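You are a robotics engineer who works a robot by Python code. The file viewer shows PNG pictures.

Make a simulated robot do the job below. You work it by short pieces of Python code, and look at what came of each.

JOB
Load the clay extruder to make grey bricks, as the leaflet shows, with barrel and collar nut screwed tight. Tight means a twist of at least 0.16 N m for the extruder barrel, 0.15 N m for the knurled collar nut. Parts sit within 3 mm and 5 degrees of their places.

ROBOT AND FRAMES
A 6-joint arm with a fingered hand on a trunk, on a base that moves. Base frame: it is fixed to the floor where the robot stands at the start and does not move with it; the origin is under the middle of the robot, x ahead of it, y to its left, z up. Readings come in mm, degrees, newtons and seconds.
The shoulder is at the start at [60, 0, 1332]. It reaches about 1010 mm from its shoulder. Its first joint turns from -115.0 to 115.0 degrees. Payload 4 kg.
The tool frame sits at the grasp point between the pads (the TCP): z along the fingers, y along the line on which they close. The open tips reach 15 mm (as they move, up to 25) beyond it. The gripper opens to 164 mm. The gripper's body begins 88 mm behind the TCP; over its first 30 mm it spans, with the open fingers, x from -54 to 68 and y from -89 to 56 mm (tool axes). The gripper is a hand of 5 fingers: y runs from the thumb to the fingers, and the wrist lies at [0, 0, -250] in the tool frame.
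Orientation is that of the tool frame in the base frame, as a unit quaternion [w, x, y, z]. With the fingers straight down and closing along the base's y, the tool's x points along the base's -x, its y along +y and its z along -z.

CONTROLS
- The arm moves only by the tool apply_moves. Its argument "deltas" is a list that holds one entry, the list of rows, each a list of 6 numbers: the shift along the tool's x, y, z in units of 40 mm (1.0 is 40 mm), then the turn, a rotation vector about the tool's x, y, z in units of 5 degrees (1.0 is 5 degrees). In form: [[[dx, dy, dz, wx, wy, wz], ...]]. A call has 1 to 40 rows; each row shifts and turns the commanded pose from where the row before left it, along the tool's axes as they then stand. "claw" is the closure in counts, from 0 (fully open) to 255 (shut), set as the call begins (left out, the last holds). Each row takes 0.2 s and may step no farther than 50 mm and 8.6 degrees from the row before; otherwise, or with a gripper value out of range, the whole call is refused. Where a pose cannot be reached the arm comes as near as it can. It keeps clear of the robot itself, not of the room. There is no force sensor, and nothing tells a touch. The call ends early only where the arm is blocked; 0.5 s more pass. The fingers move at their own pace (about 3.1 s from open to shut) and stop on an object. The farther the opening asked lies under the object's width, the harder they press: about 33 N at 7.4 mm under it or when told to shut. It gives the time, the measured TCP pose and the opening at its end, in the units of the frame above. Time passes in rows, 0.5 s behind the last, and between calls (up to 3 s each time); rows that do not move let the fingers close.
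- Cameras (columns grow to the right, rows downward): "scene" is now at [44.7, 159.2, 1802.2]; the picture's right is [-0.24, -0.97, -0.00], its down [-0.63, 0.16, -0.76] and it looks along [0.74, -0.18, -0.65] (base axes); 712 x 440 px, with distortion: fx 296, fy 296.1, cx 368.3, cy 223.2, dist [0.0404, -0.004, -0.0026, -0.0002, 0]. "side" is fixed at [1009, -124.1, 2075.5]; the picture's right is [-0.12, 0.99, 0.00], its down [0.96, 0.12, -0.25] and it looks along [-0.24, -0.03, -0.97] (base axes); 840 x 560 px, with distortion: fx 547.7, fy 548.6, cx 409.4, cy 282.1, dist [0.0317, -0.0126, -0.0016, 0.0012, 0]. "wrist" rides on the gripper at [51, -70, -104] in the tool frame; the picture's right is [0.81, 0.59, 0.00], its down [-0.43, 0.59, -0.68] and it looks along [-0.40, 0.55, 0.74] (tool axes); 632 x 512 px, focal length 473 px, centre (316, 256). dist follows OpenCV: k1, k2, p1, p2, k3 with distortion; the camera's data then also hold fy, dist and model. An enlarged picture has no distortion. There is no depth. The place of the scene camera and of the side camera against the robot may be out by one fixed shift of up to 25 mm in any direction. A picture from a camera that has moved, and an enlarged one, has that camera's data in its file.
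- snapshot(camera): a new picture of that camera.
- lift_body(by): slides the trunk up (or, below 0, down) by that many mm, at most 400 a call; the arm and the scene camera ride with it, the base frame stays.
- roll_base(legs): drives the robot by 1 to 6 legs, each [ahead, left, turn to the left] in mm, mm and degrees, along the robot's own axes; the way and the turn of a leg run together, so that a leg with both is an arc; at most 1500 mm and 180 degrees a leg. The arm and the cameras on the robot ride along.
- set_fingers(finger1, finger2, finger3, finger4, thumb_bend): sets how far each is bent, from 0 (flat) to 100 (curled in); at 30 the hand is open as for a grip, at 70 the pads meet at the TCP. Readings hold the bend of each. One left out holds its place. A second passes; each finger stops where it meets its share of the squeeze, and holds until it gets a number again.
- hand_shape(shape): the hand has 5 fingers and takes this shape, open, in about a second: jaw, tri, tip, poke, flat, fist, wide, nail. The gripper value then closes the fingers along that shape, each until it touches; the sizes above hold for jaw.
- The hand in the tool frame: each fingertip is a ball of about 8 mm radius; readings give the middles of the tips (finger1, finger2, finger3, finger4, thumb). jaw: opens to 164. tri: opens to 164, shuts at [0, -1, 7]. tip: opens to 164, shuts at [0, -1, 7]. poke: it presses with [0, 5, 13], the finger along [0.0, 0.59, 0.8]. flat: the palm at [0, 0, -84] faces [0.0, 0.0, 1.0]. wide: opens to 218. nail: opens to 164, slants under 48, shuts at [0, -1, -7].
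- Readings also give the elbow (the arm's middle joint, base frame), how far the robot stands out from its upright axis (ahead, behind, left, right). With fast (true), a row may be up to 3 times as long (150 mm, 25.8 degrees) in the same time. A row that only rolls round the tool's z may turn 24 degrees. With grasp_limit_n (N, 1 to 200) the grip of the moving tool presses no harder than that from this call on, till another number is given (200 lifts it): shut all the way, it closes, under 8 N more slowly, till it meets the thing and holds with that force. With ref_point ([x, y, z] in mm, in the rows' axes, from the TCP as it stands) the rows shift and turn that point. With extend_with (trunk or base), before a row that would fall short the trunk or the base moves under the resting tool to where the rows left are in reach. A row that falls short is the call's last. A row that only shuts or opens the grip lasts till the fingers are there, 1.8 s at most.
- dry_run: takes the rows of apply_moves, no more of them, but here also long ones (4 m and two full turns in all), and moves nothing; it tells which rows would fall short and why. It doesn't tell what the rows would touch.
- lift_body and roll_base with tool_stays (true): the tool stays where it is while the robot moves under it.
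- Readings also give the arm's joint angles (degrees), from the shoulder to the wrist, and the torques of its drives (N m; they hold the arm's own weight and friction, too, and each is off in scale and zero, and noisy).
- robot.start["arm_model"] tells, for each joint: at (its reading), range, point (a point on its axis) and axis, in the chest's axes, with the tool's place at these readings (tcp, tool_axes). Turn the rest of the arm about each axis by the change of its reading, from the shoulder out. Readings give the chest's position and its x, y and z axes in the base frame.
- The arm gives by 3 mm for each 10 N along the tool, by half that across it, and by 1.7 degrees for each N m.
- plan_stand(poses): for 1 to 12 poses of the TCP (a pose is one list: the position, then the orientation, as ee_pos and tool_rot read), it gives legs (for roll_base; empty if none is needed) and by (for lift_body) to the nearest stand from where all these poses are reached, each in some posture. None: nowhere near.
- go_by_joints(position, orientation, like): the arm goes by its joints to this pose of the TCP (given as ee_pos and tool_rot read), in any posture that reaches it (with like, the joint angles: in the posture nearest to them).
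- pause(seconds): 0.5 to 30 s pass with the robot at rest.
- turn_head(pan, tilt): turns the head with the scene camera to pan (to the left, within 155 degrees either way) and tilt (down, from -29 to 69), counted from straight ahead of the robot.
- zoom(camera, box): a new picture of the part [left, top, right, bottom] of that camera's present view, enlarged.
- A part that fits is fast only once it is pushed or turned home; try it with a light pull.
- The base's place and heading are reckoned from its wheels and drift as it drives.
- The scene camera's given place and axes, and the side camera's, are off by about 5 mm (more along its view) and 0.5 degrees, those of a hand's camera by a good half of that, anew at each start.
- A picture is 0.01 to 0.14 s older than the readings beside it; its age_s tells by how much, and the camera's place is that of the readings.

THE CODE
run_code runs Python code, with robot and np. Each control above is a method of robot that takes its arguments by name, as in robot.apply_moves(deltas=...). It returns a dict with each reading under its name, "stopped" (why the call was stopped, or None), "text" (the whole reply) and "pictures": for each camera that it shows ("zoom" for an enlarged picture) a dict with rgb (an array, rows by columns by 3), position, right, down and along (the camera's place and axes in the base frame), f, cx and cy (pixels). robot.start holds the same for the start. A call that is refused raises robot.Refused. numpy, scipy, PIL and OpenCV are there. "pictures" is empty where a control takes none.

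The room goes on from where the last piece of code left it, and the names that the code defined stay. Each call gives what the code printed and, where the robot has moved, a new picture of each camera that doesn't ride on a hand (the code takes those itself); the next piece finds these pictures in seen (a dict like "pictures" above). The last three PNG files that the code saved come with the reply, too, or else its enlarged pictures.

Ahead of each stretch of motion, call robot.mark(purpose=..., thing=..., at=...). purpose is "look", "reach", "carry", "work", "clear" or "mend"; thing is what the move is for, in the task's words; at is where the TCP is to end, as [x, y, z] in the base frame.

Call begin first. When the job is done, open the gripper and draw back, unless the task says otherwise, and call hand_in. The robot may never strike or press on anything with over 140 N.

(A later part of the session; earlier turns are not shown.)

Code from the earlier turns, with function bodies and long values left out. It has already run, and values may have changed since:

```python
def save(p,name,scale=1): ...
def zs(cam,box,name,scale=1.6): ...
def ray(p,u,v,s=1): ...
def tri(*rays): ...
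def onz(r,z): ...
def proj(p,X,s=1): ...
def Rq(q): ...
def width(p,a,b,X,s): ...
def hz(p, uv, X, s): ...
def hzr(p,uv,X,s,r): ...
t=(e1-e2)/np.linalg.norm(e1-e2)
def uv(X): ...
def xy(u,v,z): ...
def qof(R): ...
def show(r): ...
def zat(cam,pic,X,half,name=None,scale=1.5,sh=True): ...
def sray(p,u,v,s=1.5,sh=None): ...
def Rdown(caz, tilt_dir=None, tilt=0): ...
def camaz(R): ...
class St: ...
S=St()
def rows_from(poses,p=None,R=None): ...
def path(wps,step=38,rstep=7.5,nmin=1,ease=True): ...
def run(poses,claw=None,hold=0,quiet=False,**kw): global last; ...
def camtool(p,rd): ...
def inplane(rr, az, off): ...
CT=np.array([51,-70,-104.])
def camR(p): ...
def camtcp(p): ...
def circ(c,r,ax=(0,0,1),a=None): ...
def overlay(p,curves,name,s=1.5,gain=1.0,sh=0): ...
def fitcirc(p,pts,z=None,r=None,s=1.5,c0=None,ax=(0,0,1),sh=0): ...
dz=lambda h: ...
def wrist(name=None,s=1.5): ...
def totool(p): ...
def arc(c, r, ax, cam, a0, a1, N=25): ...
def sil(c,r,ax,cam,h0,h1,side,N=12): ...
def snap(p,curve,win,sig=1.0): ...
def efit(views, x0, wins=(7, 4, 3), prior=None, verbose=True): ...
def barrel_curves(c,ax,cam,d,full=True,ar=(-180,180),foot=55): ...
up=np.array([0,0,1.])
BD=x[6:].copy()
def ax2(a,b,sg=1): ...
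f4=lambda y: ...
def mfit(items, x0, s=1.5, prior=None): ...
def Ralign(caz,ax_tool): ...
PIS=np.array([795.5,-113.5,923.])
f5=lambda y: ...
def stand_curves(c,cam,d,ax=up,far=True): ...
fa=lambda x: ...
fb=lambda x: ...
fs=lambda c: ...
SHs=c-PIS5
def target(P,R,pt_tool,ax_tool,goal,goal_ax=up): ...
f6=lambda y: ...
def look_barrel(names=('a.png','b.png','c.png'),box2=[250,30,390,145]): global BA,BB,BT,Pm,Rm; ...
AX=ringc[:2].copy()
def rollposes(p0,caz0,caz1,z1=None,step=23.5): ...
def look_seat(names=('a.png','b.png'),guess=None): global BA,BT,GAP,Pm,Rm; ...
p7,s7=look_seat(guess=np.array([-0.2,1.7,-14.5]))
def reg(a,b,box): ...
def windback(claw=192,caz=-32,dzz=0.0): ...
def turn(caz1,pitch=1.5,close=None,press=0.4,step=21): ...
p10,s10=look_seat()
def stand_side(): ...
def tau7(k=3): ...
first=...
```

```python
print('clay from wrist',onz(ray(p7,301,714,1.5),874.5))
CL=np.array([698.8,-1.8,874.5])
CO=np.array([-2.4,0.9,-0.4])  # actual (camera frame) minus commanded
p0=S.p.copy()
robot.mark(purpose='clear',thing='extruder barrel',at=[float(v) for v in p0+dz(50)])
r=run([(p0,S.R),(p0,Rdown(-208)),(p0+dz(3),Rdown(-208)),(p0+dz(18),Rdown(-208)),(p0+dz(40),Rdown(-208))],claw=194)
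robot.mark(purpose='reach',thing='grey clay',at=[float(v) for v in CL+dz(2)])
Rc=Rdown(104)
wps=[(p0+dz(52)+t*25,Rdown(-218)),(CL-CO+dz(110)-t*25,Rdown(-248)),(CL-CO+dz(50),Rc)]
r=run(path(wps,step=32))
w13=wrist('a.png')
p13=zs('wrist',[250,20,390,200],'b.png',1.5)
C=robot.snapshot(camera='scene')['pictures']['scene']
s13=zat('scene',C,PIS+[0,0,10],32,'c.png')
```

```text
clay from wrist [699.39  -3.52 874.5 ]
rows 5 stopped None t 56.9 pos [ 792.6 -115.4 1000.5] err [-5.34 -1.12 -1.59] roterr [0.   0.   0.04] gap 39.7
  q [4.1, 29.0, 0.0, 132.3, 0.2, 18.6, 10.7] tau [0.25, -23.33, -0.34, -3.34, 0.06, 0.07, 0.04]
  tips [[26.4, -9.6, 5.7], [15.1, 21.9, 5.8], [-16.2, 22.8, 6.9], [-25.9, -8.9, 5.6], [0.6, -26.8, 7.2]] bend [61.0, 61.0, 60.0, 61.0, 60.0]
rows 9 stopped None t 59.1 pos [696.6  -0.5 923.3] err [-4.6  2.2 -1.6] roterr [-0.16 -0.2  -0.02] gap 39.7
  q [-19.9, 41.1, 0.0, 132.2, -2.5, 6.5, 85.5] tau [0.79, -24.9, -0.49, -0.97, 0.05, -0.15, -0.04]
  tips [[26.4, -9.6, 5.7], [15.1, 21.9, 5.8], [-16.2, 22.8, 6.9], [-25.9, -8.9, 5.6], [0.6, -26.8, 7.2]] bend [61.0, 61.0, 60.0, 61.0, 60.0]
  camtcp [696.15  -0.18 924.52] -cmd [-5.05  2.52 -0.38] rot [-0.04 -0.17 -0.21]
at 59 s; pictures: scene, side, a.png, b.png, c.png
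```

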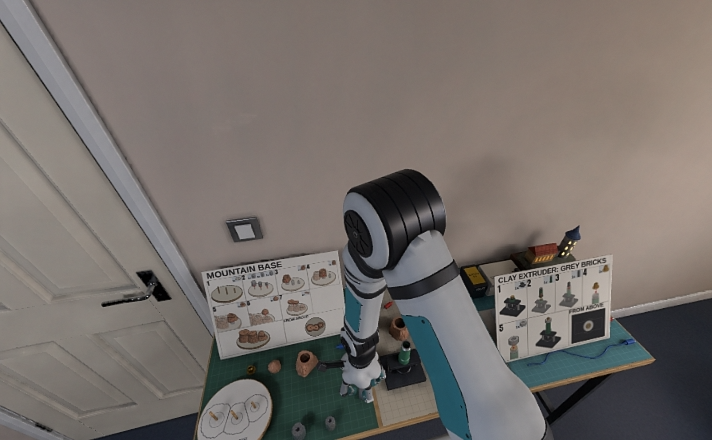

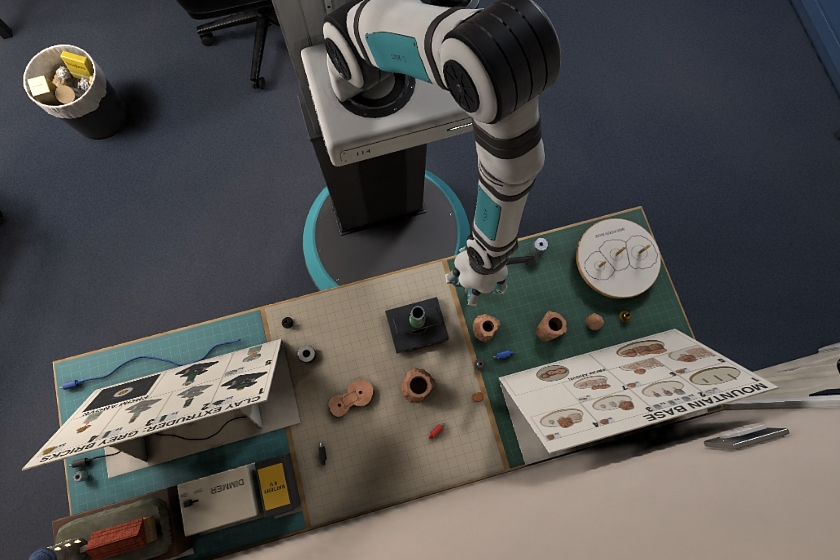

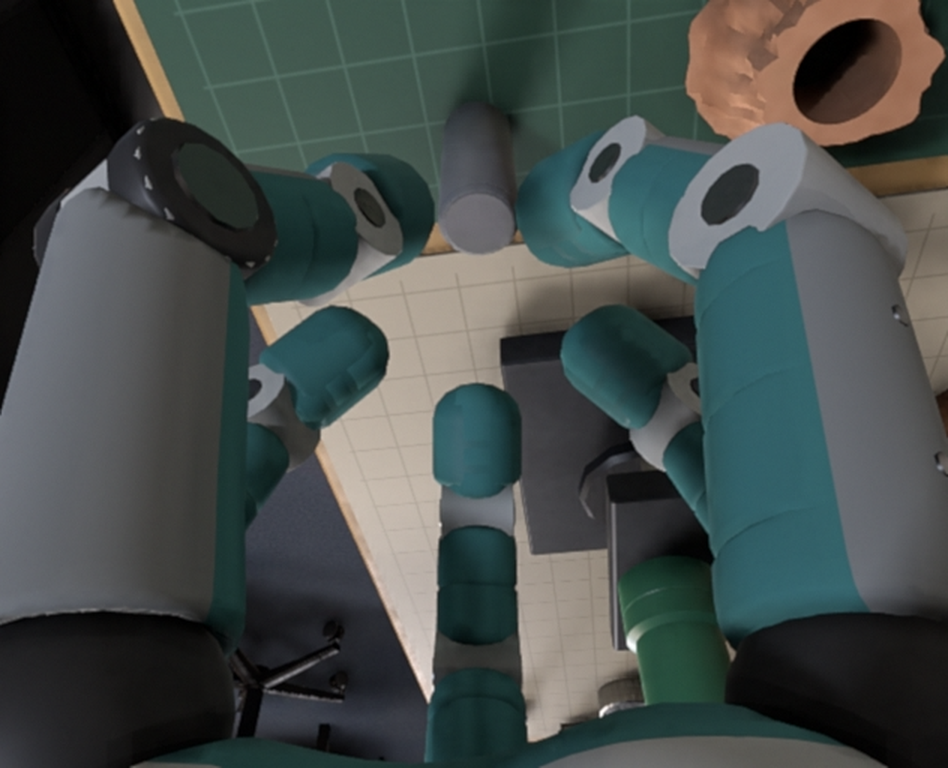

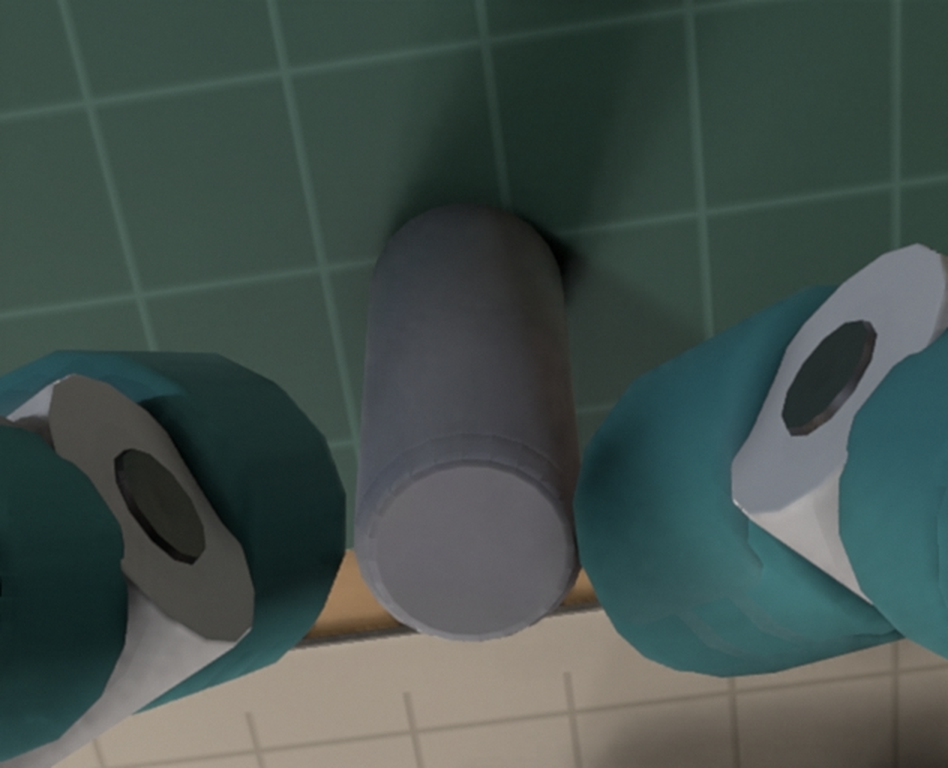

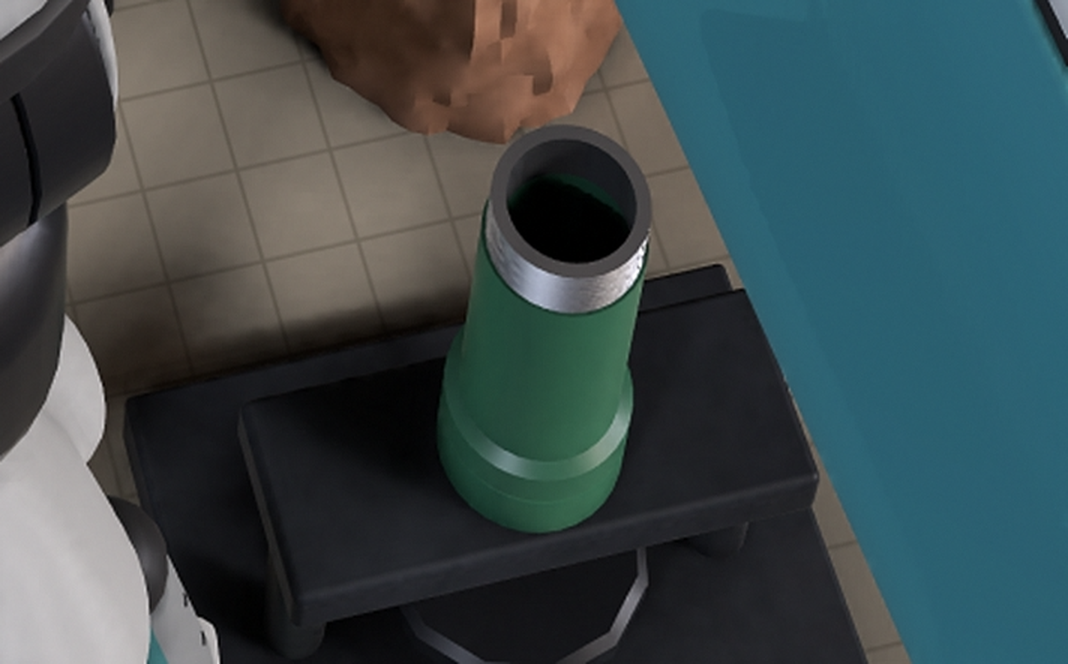

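```python
def cyl_curves(c,ax,cam,d,top=(-170,170)):
    ax=np.array(ax,float)/np.linalg.norm(ax); r,L,rt=d
    return [arc(c,rt,ax,cam,*top,N=40),sil(c,r,ax,cam,-4,-L+4,1,N=20),sil(c,r,ax,cam,-4,-L+4,-1,N=20),arc(c-ax*(L-1.5),r,ax,cam,-70,70),arc(c-ax*1.5,r,ax,cam,110,250)]
f=lambda y:cyl_curves(y[:3],up,p13['position'],[10.1,y[3],y[4]])
y=mfit([(p13,f,{0:[(470,461),(371,548),(570,548),(470,634)],1:[(367,340),(358,480)],2:[(570,340),(578,450)],3:[(470,205),(400,228),(540,232)]})],[*CL,55,9])
y=efit([(p13,f)],y,wins=(4,3)); overlay(p13,f(y),'a.png',gain=1.5)
P13,R13=camtcp(p13),camR(p13); CLY=y.copy(); print('clay top in tool',R13.T@(y[:3]-P13))
# fingertip balls
pt=zs('wrist',[150,170,480,400],'b.png',1.5); ptt=totool(pt)
def ballc(c,rho,cam,toward,a=75):
    v=c-cam; D=np.linalg.norm(v); v/=D; cc=c-v*rho*rho/D; rr=rho*np.sqrt(1-rho*rho/D/D)
    return arc(cc,rr,v,cc+toward*100,-a,a)
def fb_(y):
    out=[]
    for az in (54,126,198):
        e=np.array([np.cos(np.radians(az)),np.sin(np.radians(az)),0]); c=e*27.4+np.array([0,0,6.6])+y[:3]
        out.append(ballc(c,y[3],CT,-e*0.8+np.array([0,0,.6])))
    return out
y=efit([(ptt,fb_)],[0,1.8,0,9],wins=(10,6,4)); overlay(ptt,fb_(y),'b.png')
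```

```text
mfit [698.28  -1.99 874.65  52.05   8.44] rms 1.42
fit [698.29  -2.45 874.27  52.99   8.21] med px 0.59
 sd [0.05 0.19 0.32 0.23 0.03]
clay top in tool [-0.43  2.96 50.26]
fit [ 2.61 -2.71 -3.55  8.95] med px 0.81
 sd [0.27 0.37 0.6  0.07]
at 59 s; pictures: a.png, b.png
```

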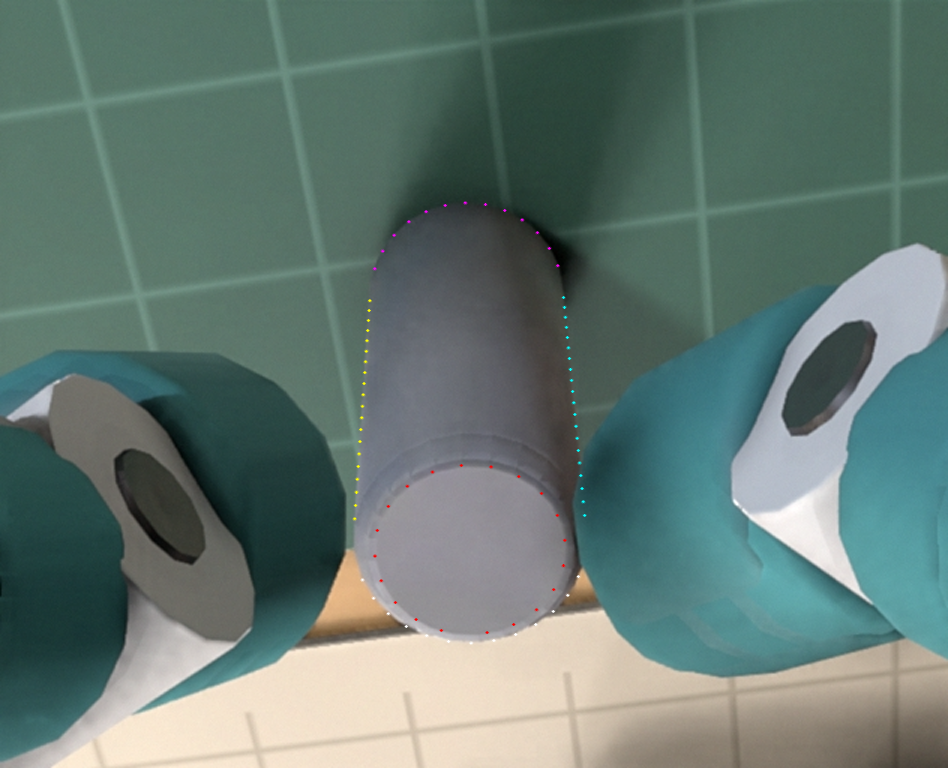

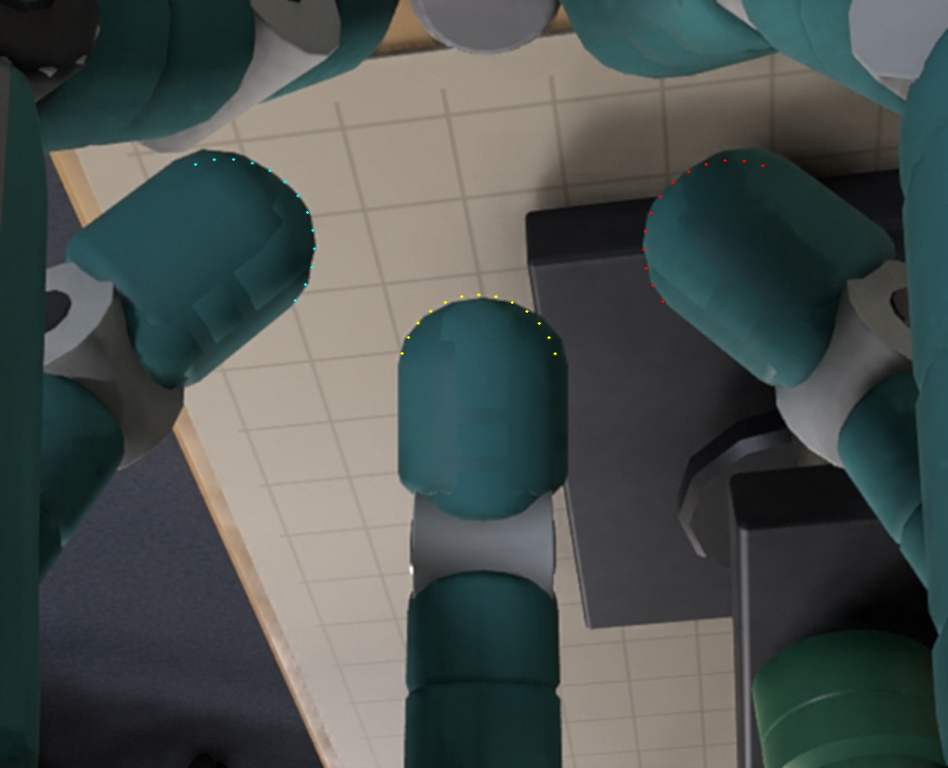

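```python
TA=np.array([0,1.8,0.])
d=R13@(R13.T@(CLY[:3]-P13)-TA-np.array([0,0,0.5]))
r=run(path([(S.p+d,S.R)],step=14))
p14=zs('wrist',[230,90,410,290],'a.png',1.5); P14,R14=camtcp(p14),camR(p14); print(P14-S.p)
f=lambda y:cyl_curves(y[:3],up,p14['position'],[10.1,CLY[3],CLY[4]])
overlay(p14,f(CLY),'b.png',gain=1.5)
```

```text
rows 5 stopped None t 60.5 pos [697.2  -4.2 874.6] err [-4.75 -0.39 -0.55] roterr [-0.01 -0.26 -0.02] gap 39.7
  q [-19.3, 50.1, 0.0, 128.4, -7.4, 1.3, 89.8] tau [0.06, -25.74, -0.47, -0.88, 0.07, -0.18, -0.02]
  tips [[26.4, -9.6, 5.7], [15.1, 21.9, 5.8], [-16.2, 22.8, 6.9], [-25.9, -8.9, 5.6], [0.6, -26.8, 7.2]] bend [61.0, 61.0, 60.0, 61.0, 60.0]
[-2.89  1.43 -1.05]
at 60 s; pictures: scene, side, a.png, b.png
```

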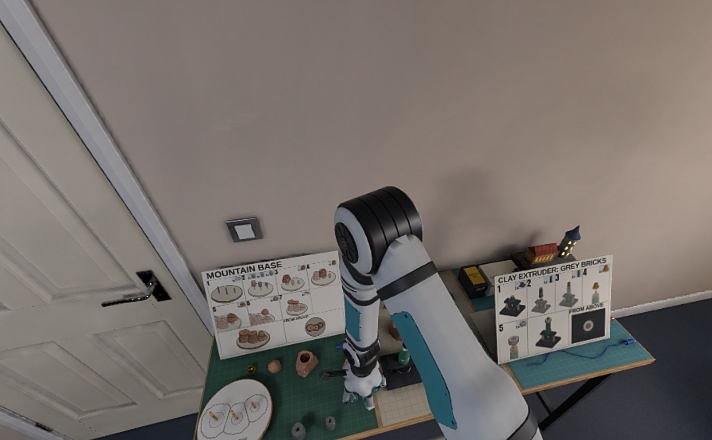

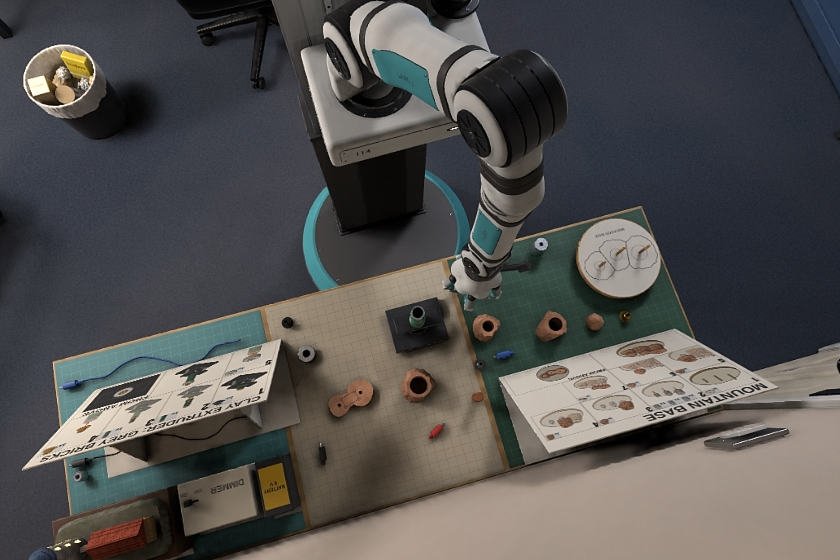

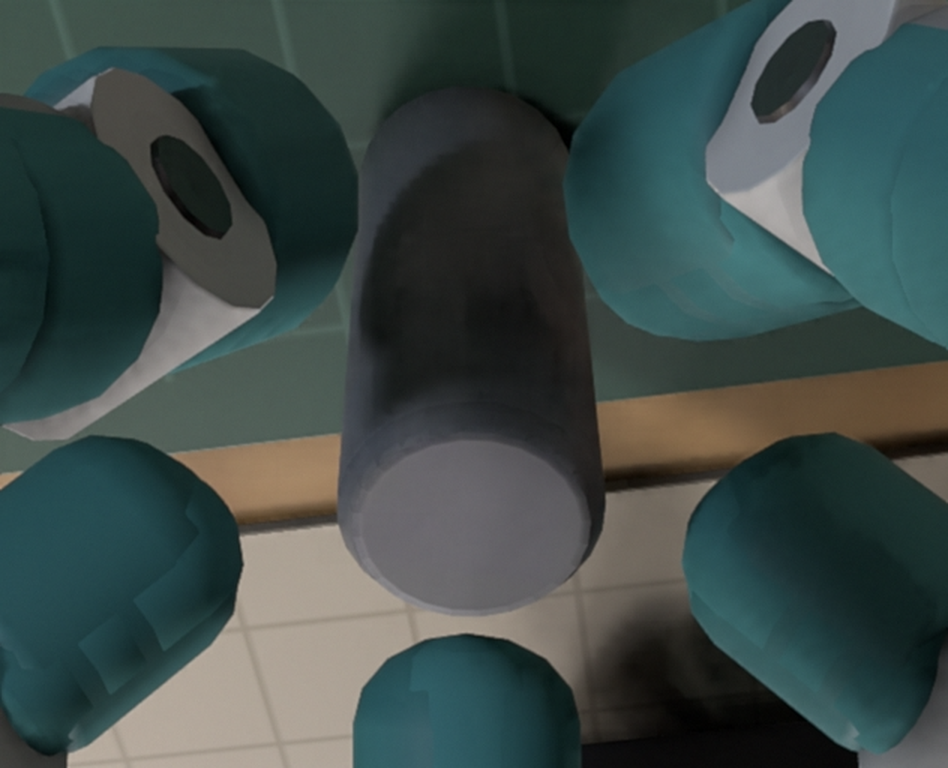

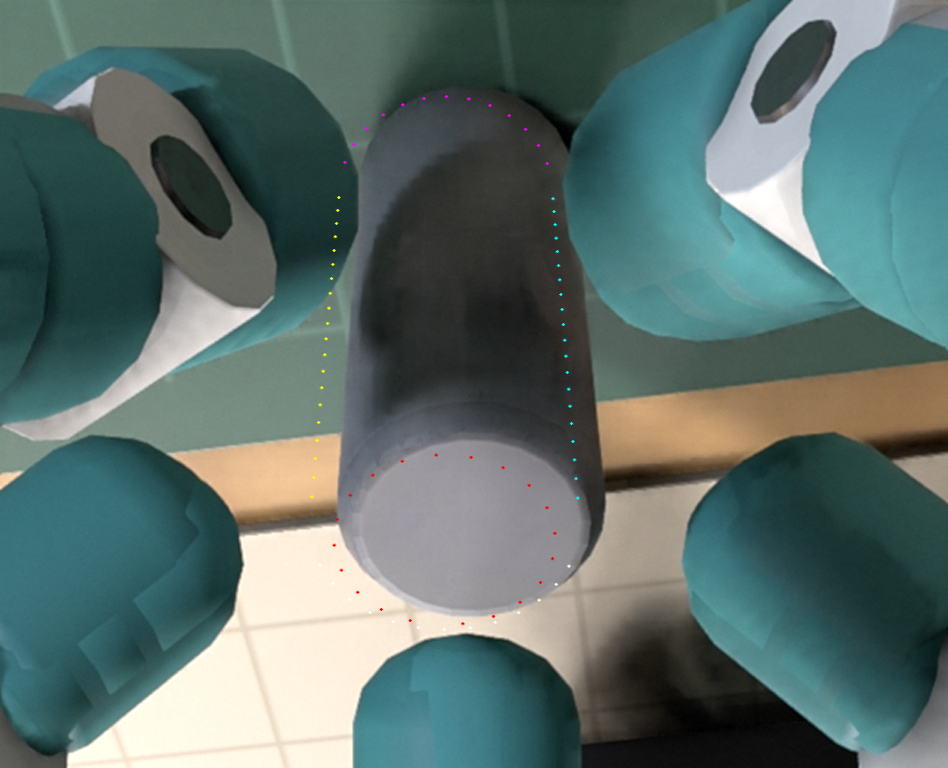

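```python
y=mfit([(p14,f,{0:[(472,440),(357,528),(590,528),(474,612)],1:[(348,330),(340,470)],2:[(588,330),(601,460)],3:[(468,88),(400,108),(535,108)]})],[*CLY[:3],55,9][:3]+[0,0])
f=lambda y:cyl_curves(y[:3],up,p14['position'],[10.1,y[3],y[4]])
y=efit([(p14,f)],[*y[:3],53,8.6],wins=(5,3)); overlay(p14,f(y),'b.png',gain=1.5)
ct=R14.T@(y[:3]-P14); print('clay top in tool',ct); CLD=[10.1,y[3],y[4]]
```

```text
mfit [700.1   -1.23 873.66   0.     0.  ] rms 2.95
fit [700.17  -1.71 873.18  53.4    8.48] med px 0.63
 sd [0.06 0.18 0.23 0.2  0.04]
clay top in tool [1.23 0.42 0.92]
at 60 s; pictures: b.png
```

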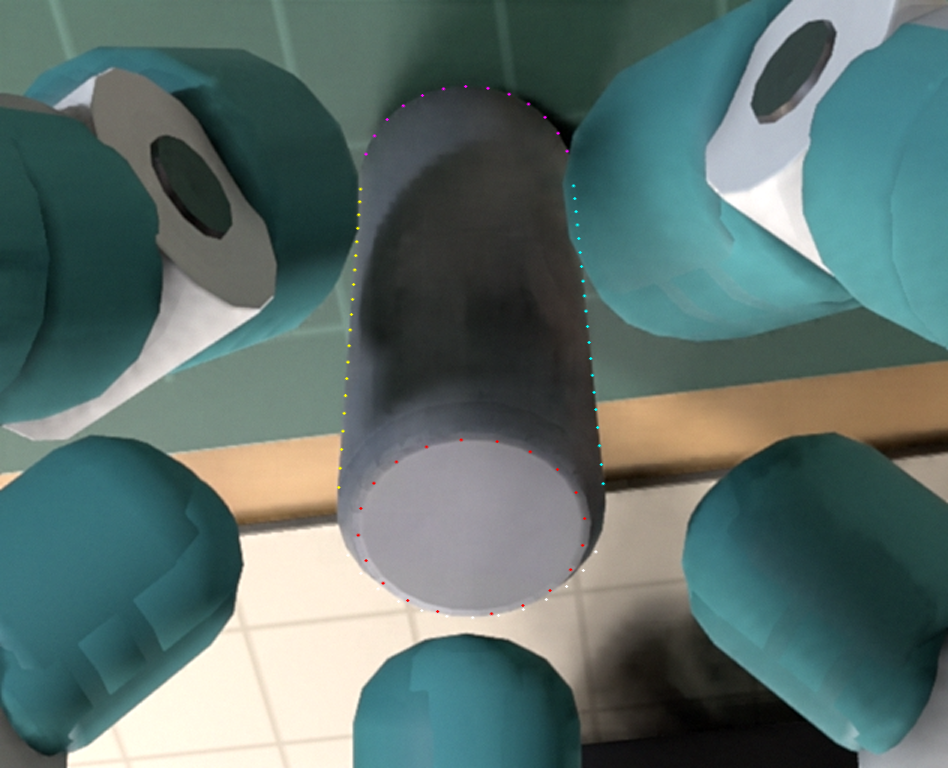

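```python
q=S.p+R14@np.array([0.9,-1.0,1.2])
r=run([(q,S.R)],claw=255,hold=5,grasp_limit_n=7)
p15=zs('wrist',[230,90,410,290],'a.png',1.5)
```

```text
rows 6 stopped None t 62.1 pos [697.6  -2.2 873.7] err [-4.17  0.28 -0.25] roterr [-0.11 -0.3  -0.02] gap 14.5
  q [-19.4, 50.3, 0.0, 128.1, -7.7, 1.4, 90.2] tau [0.34, -25.6, -0.57, -0.82, 0.07, -0.17, 0.06]
  tips [[15.7, -5.2, 6.3], [9.4, 13.1, 6.8], [-9.8, 13.1, 7.5], [-16.1, -3.6, 7.1], [-0.5, -15.6, 7.2]] bend [66.0, 66.0, 66.0, 67.0, 67.0]
at 62 s; pictures: scene, side, a.png
```

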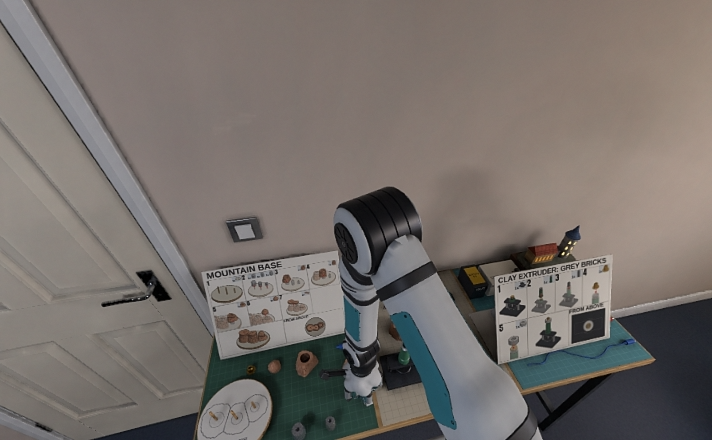

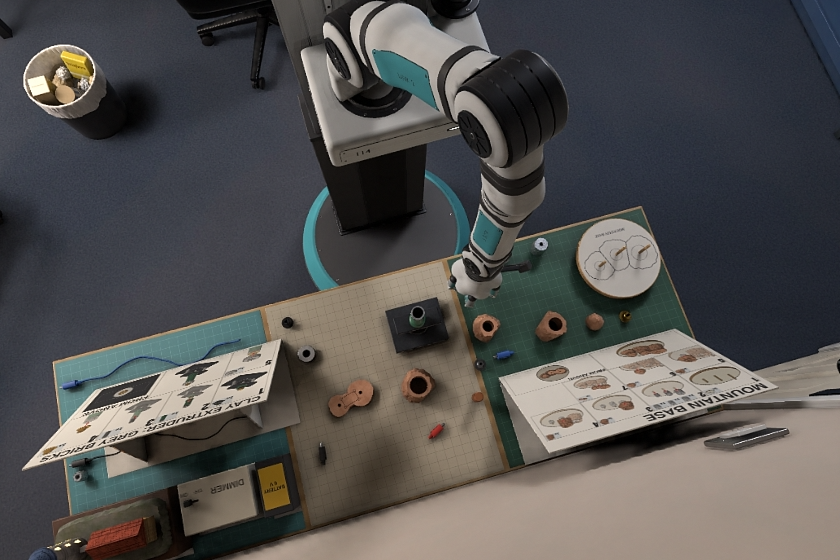

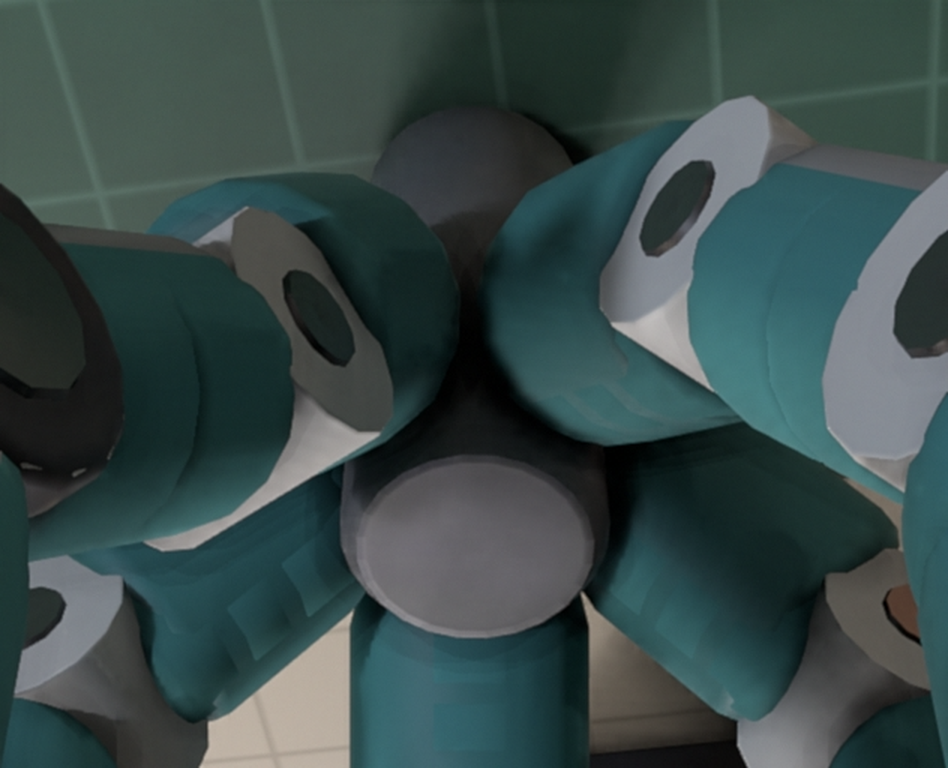

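```python
p0=S.p.copy()
H=np.r_[AX+np.array([0.5,0]),978.5+30+53]
robot.mark(purpose='carry',thing='grey clay',at=[795.5,-113,995])
wps=[(p0+dz(30),S.R),(p0+dz(130)+(H-p0)*[.2,.2,0],S.R),(H+(p0-H)*[.25,.25,0]+dz(3),S.R),(H,S.R)]
poses=path(wps,step=32)
for q,_ in poses: print(q,np.linalg.norm((q-H)[:2]))
r=run(poses)
p16=zs('wrist',[220,20,420,290],'a.png',1.5)
s16=zat('scene',C,PIS+[0,0,75],32,'b.png')
```

```text
[701.77  -2.48 890.  ] 147.797612407693
[702.58  -3.42 921.92] 146.55972536004018
[707.36  -8.95 954.75] 139.2466419964434
[714.95 -17.73 985.43] 127.63953585813155
[ 724.    -28.19 1010.99] 113.8149570982921
[ 738.4   -44.84 1036.46] 91.79799852560085
[ 757.01  -66.37 1057.16] 63.33562686576514
[ 776.42  -88.81 1064.5 ] 33.66822382829045
[ 790.83 -105.48 1063.48] 11.629258984021655
[ 798.44 -114.28 1061.5 ] 1.4210854715202004e-14
rows 10 stopped None t 64.5 pos [ 794.9 -115.3 1061.2] err [-3.54 -1.02 -0.3 ] roterr [0.21 0.1  0.08] gap 13.7
  q [4.1, 19.1, 0.0, 133.5, 0.4, 27.3, 58.6] tau [-0.16, -20.41, -0.33, -4.35, 0.05, -0.11, -0.02]
  tips [[15.7, -5.2, 6.3], [9.4, 13.1, 6.8], [-9.8, 13.1, 7.5], [-14.2, -4.6, 6.5], [-0.5, -15.6, 7.2]] bend [66.0, 66.0, 66.0, 66.0, 67.0]
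at 65 s; pictures: scene, side, a.png, b.png
```

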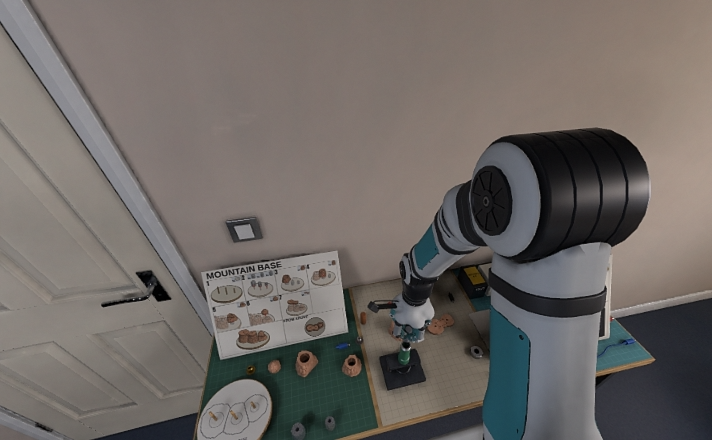

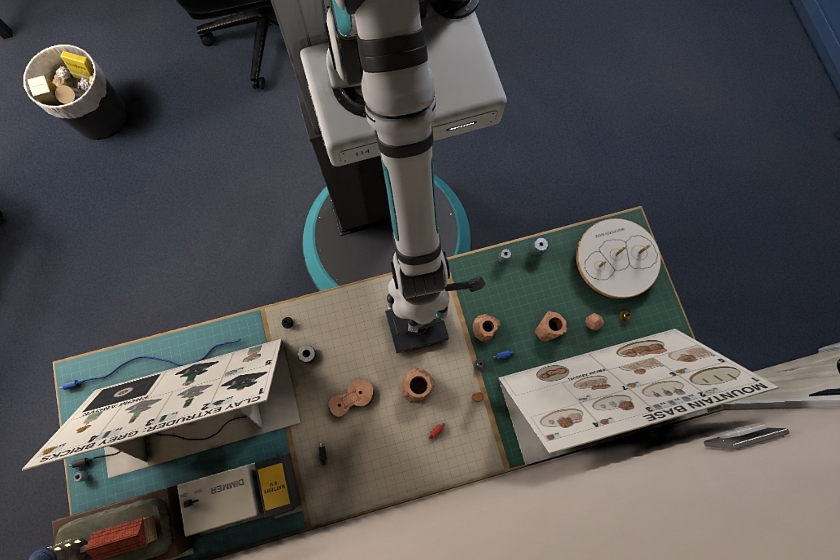

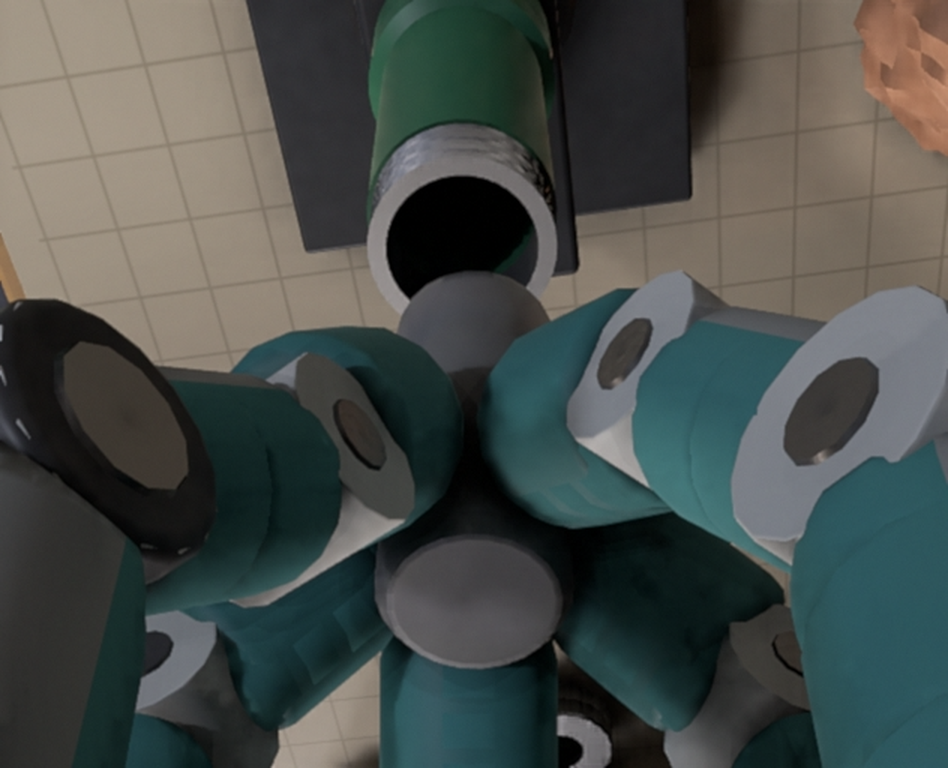

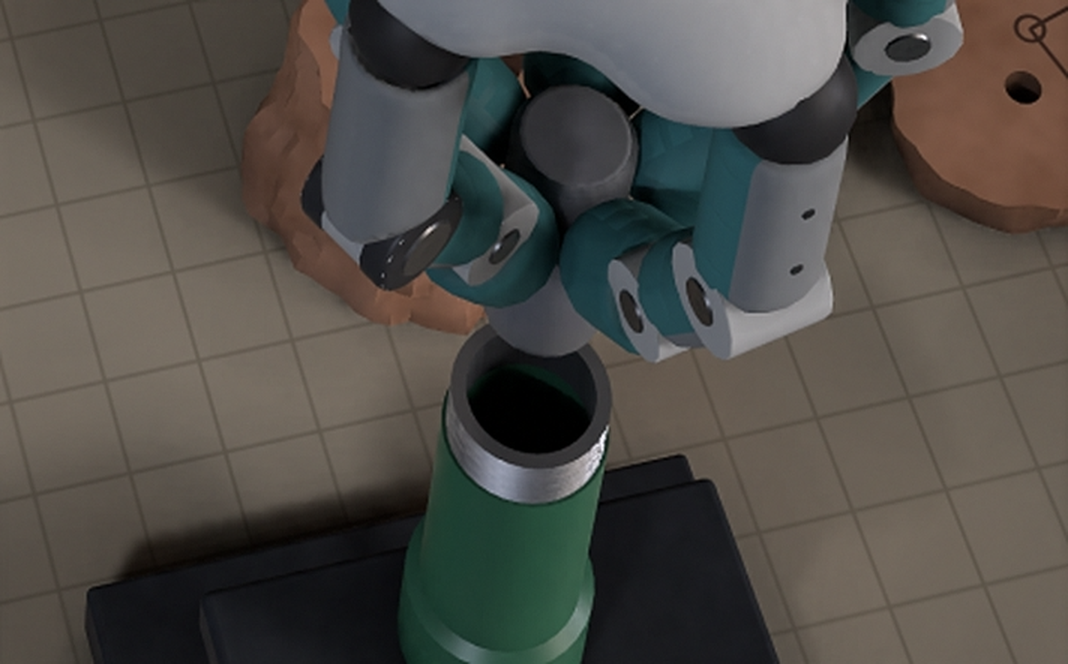

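```python
def mouth(c,cam,a=125):
    return [arc(c,BD[0],up,cam,-a,a,N=40),arc(c,BD[1],up,cam,-a,a,N=40),arc(c-up*BD[2],BD[0],up,cam,-55,55)]
def clayc(c,ax,cam,r,L,rt,b=(-60,60)):
    ax=ax/np.linalg.norm(ax); return [arc(c,rt,ax,cam,-180,180,N=40),arc(c-ax*(L-1.5),r,ax,cam,*b)]
def mk(pw_,ps_):
    fw=lambda y:mouth(y[0:3],pw_['position'])+clayc(y[3:6],ax2(y[6],y[7]),pw_['position'],y[11],y[12],y[13])
    fs=lambda y:mouth(y[0:3]+y[8:11],ps_['position'])+clayc(y[3:6]+y[8:11],ax2(y[6],y[7]),ps_['position'],y[11],y[12],y[13],b=(-65,45))
    return fw,fs
fw,fs=mk(p16,s16)
pri=lambda y:[(y[10]-6.5)*2,(y[11]-10.1)*5,(y[12]-53.4)*1.5,(y[13]-8.48)*5]
P16,R16=camtcp(p16),camR(p16)
y0=np.r_[795.4,-112,978.5,P16+R16@[0,1.8,0],0,0,SHs,10.1,53.4,8.48]
y=mfit([(p16,fw,{0:[(462,157),(367,245),(557,245)],1:[(462,175),(386,245),(537,245)],2:[(462,124)],3:[(472,537),(389,600),(560,600),(474,665)],4:[(475,271),(420,293),(530,293)]}),
        (s16,fs,{0:[(451,385),(611,395),(530,468)],1:[(467,388),(595,395),(530,453)],2:[(527,503)],3:[(522,135),(630,135),(576,86),(576,184)],4:[(547,357),(500,337)]})],y0,prior=pri)
y=efit([(p16,fw),(s16,fs)],y,wins=(4,3),prior=pri)
overlay(p16,fw(y),'a.png',gain=1.4);overlay(s16,fs(y),'b.png',gain=1.6)
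a=ax2(y[6],y[7]);a/=np.linalg.norm(a)
CA=R16.T@a; CB=R16.T@(y[3:6]-a*y[12]-P16); print('clay bottom - mouth',y[3:6]-a*y[12]-y[:3],'top - mouth',y[3:6]-y[:3],'tool',CB); Y16=y.copy()
```

```text
mfit [ 796.05 -115.74  977.25  797.72 -116.18 1057.52    0.07   -1.09    3.74  -19.18    6.7    10.09   53.93    8.75] rms 0.71
fit [ 795.91 -115.09  978.7   797.48 -115.64 1058.3    -0.     -1.38    0.68  -19.52   11.35   10.1    53.42    9.04] med px 0.27
 sd [0.05 0.13 0.33 0.05 0.15 0.2  0.1  0.13 0.66 0.1  1.08 0.09 0.24 0.03]
clay bottom - mouth [ 1.57  0.73 26.2 ] top - mouth [ 1.57 -0.56 79.6 ] tool [ 1.03  1.7  55.03]
at 65 s; pictures: a.png, b.png
```

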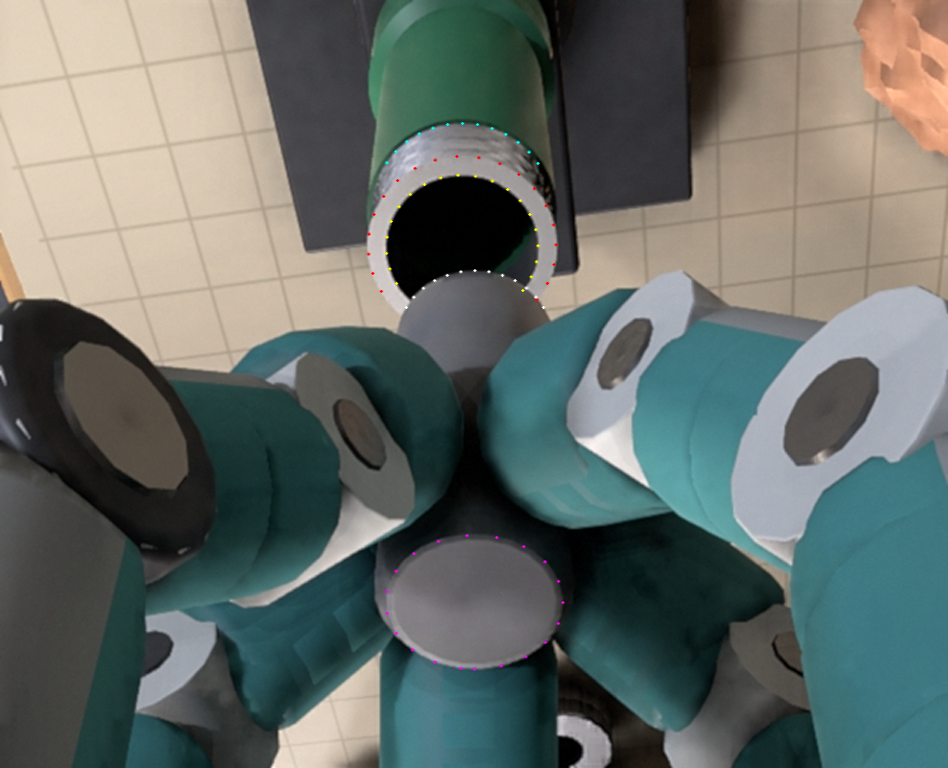

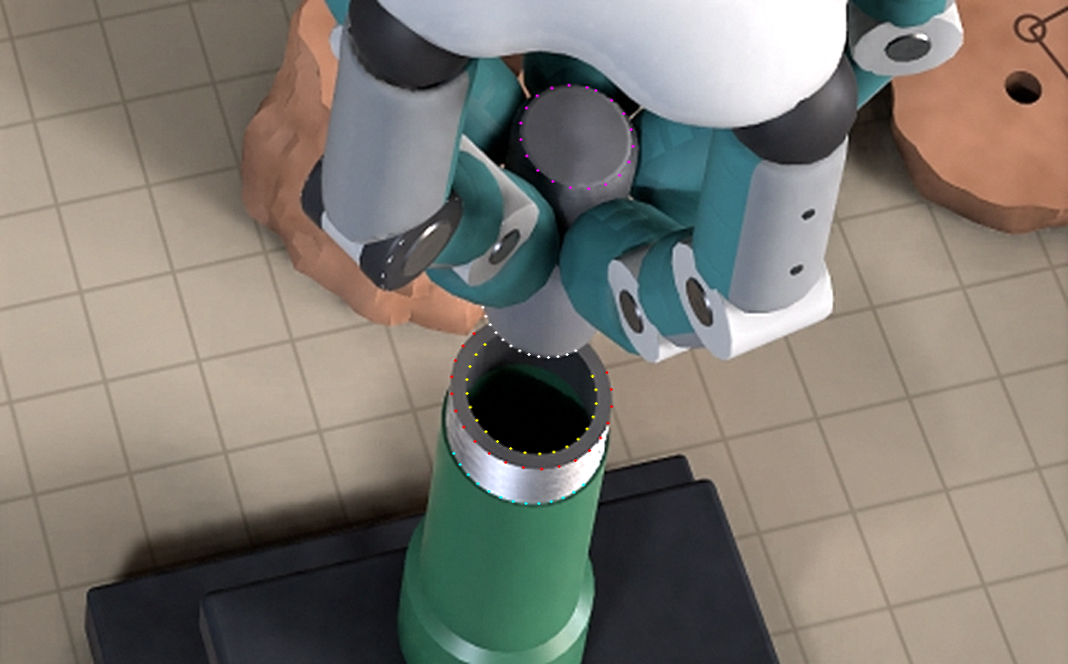

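```python
CA2=R16.T@ax2(0,-0.8); CA2/=np.linalg.norm(CA2)
q,Q=target(P16,R16,CB,CA2,Y16[:3]+dz(3.5))
r=run(path([(q,Q)],step=8))
p17=zs('wrist',[220,20,420,290],None,1.5) if False else robot.zoom(camera='wrist',box=[220,20,420,290])['pictures']['zoom']
s17=zat('scene',C,PIS+[0,0,75],32)
P17,R17=camtcp(p17),camR(p17)
def mouth(c,cam,a=75):
    return [arc(c,BD[0],up,cam,-a,a,N=40),arc(c,BD[1],up,cam,-a*.7,a*.7,N=40),arc(c-up*BD[2],BD[0],up,cam,-55,55)]
fw,fs=mk(p17,s17)
y0=Y16.copy(); y0[3:6]=P17+R17@(R16.T@(Y16[3:6]-P16)); a=R17@CA; y0[6:8]=a[:2]*57.3
overlay(p17,fw(y0),'a.png',gain=1.4);overlay(s17,fs(y0),'b.png',gain=1.6)
```

```text
rows 3 stopped None t 65.5 pos [ 793.  -115.2 1035.5] err [-3.87 -0.96 -3.3 ] roterr [ 0.23 -0.13  0.13] gap 13.9
  q [3.5, 22.9, 0.0, 133.3, -1.1, 23.9, 60.5] tau [0.5, -22.17, -0.56, -3.86, 0.12, -0.17, -0.06]
  tips [[15.7, -5.2, 6.3], [9.4, 13.1, 6.8], [-9.8, 13.1, 7.5], [-14.2, -4.6, 6.5], [-0.5, -15.6, 7.2]] bend [66.0, 66.0, 66.0, 67.0, 67.0]
at 66 s; pictures: scene, side, a.png, b.png
```

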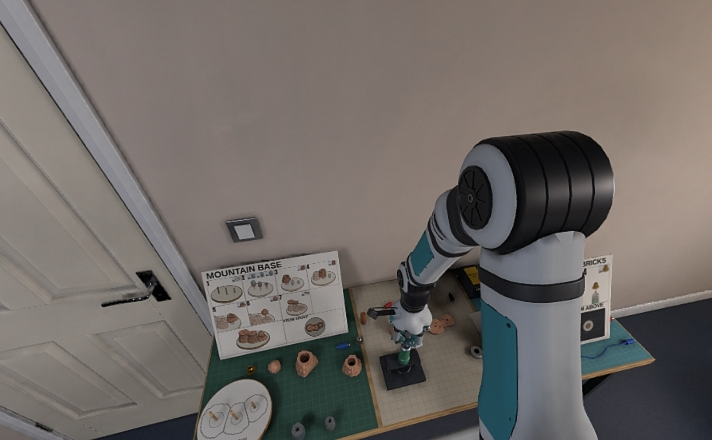

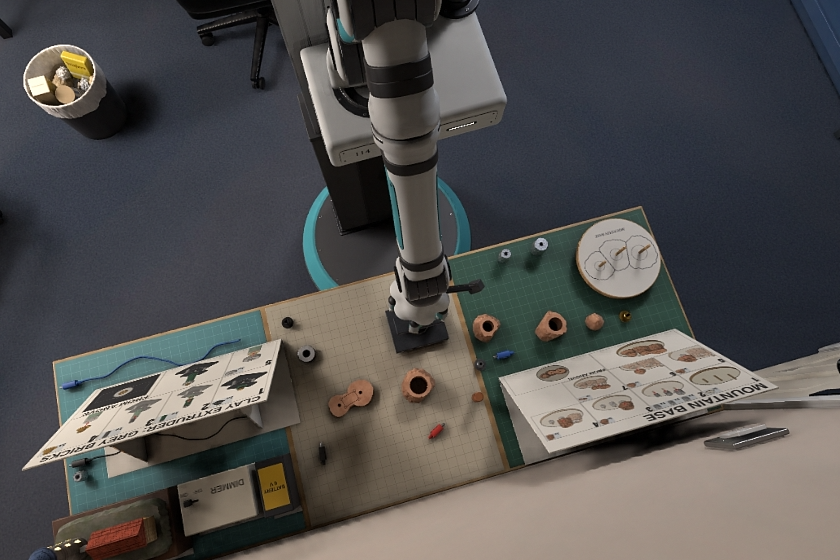

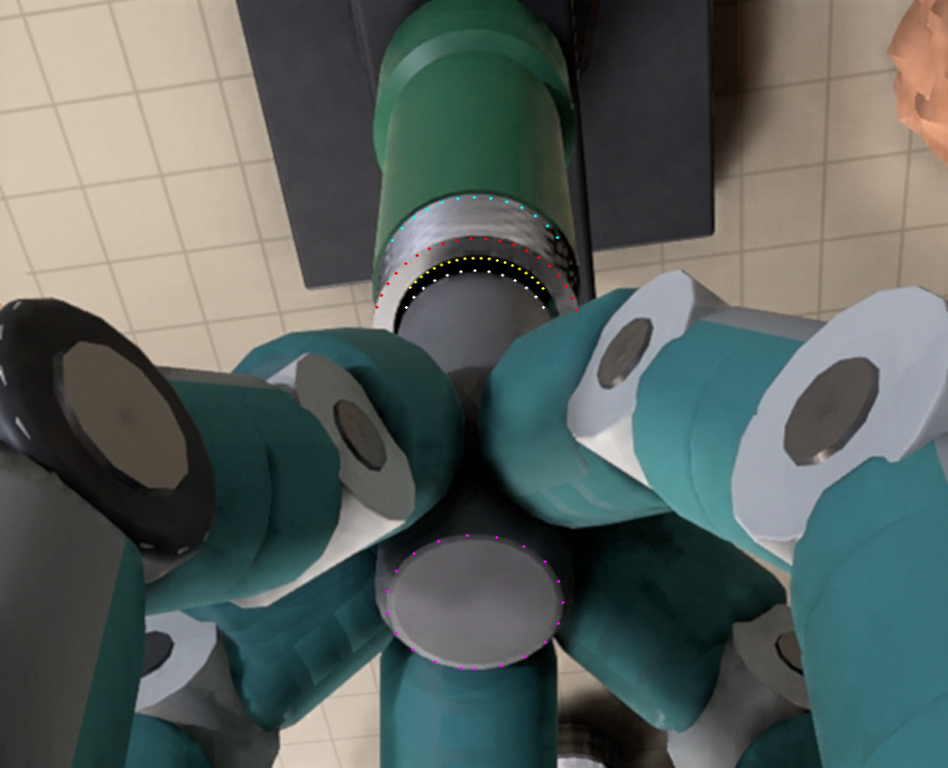

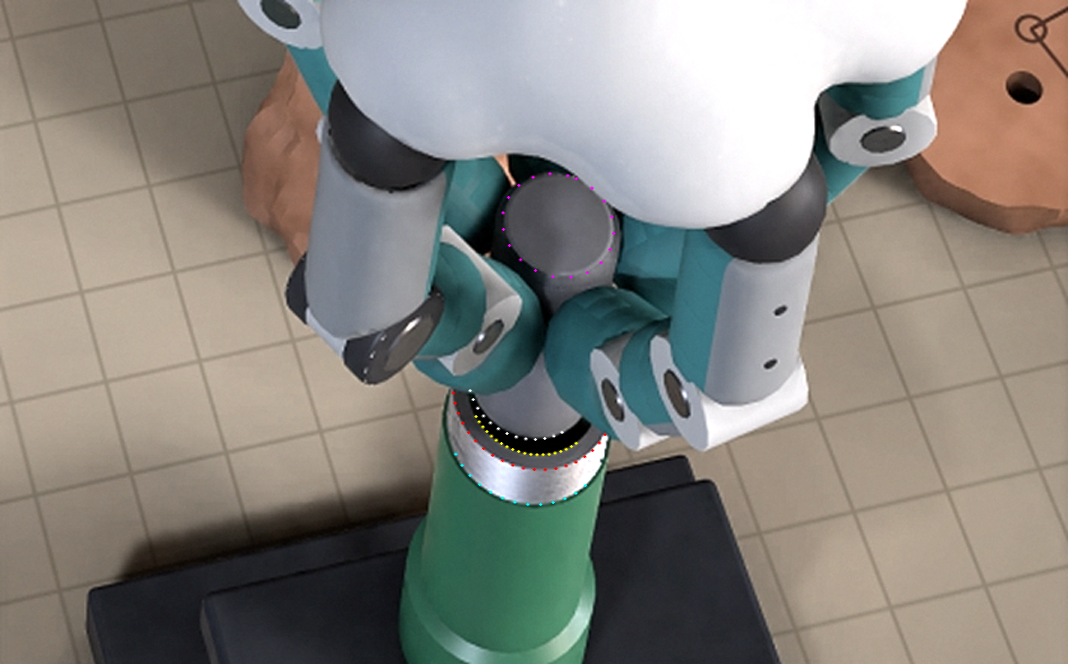

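```python
pri2=lambda y:[(y[10]-11)*2,(y[11]-10.1)*20,(y[12]-53.4)*10,(y[13]-9.04)*20]
y=efit([(p17,fw),(s17,fs)],y0,wins=(4,3),prior=pri2)
a=ax2(y[6],y[7]);a/=np.linalg.norm(a); off=y[3:6]-a*y[12]-y[:3]; print('bottom-mouth',off,'top-mouth',y[3:6]-y[:3],'mouth in tool',R17.T@(y[:3]-P17))
mz=(R17.T@(y[:3]-P17))[2]
if np.linalg.norm(off[:2])<1.2:
    q=S.p-np.r_[off[:2],0]*0.8; D_=mz-17
    r=run([(q-dz(h),S.R) for h in (2,6,12,20,28,34,D_-2,D_)])
    p18=zs('wrist',[220,20,420,290],'a.png',1.5); s18=zat('scene',C,PIS+[0,0,75],32,'b.png')
```

```text
fit [ 795.82 -114.36  979.42  795.2  -114.   1035.32   -0.44   -0.34    0.46  -20.13   11.37   10.15   53.4     9.01] med px 0.23
 sd [0.06 0.16 0.36 0.06 0.19 0.23 0.09 0.11 0.46 0.14 0.77 0.08 0.07 0.03]
bottom-mouth [-0.2   0.67  2.5 ] top-mouth [-0.61  0.36 55.9 ] mouth in tool [ 0.89  2.33 56.89]
rows 8 stopped None t 67.4 pos [ 793.3 -113.9  998.9] err [-3.73  0.88 -0.01] roterr [ 0.23 -0.13  0.08] gap 13.8
  q [3.5, 29.1, 0.0, 132.2, -1.4, 18.7, 60.8] tau [0.61, -23.39, -0.56, -3.32, 0.1, -0.12, -0.09]
  tips [[15.7, -5.2, 6.3], [9.4, 13.1, 6.8], [-7.7, 13.1, 6.9], [-14.2, -4.6, 6.5], [-0.5, -15.6, 7.2]] bend [66.0, 66.0, 66.0, 67.0, 67.0]
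at 67 s; pictures: scene, side, a.png, b.png
```

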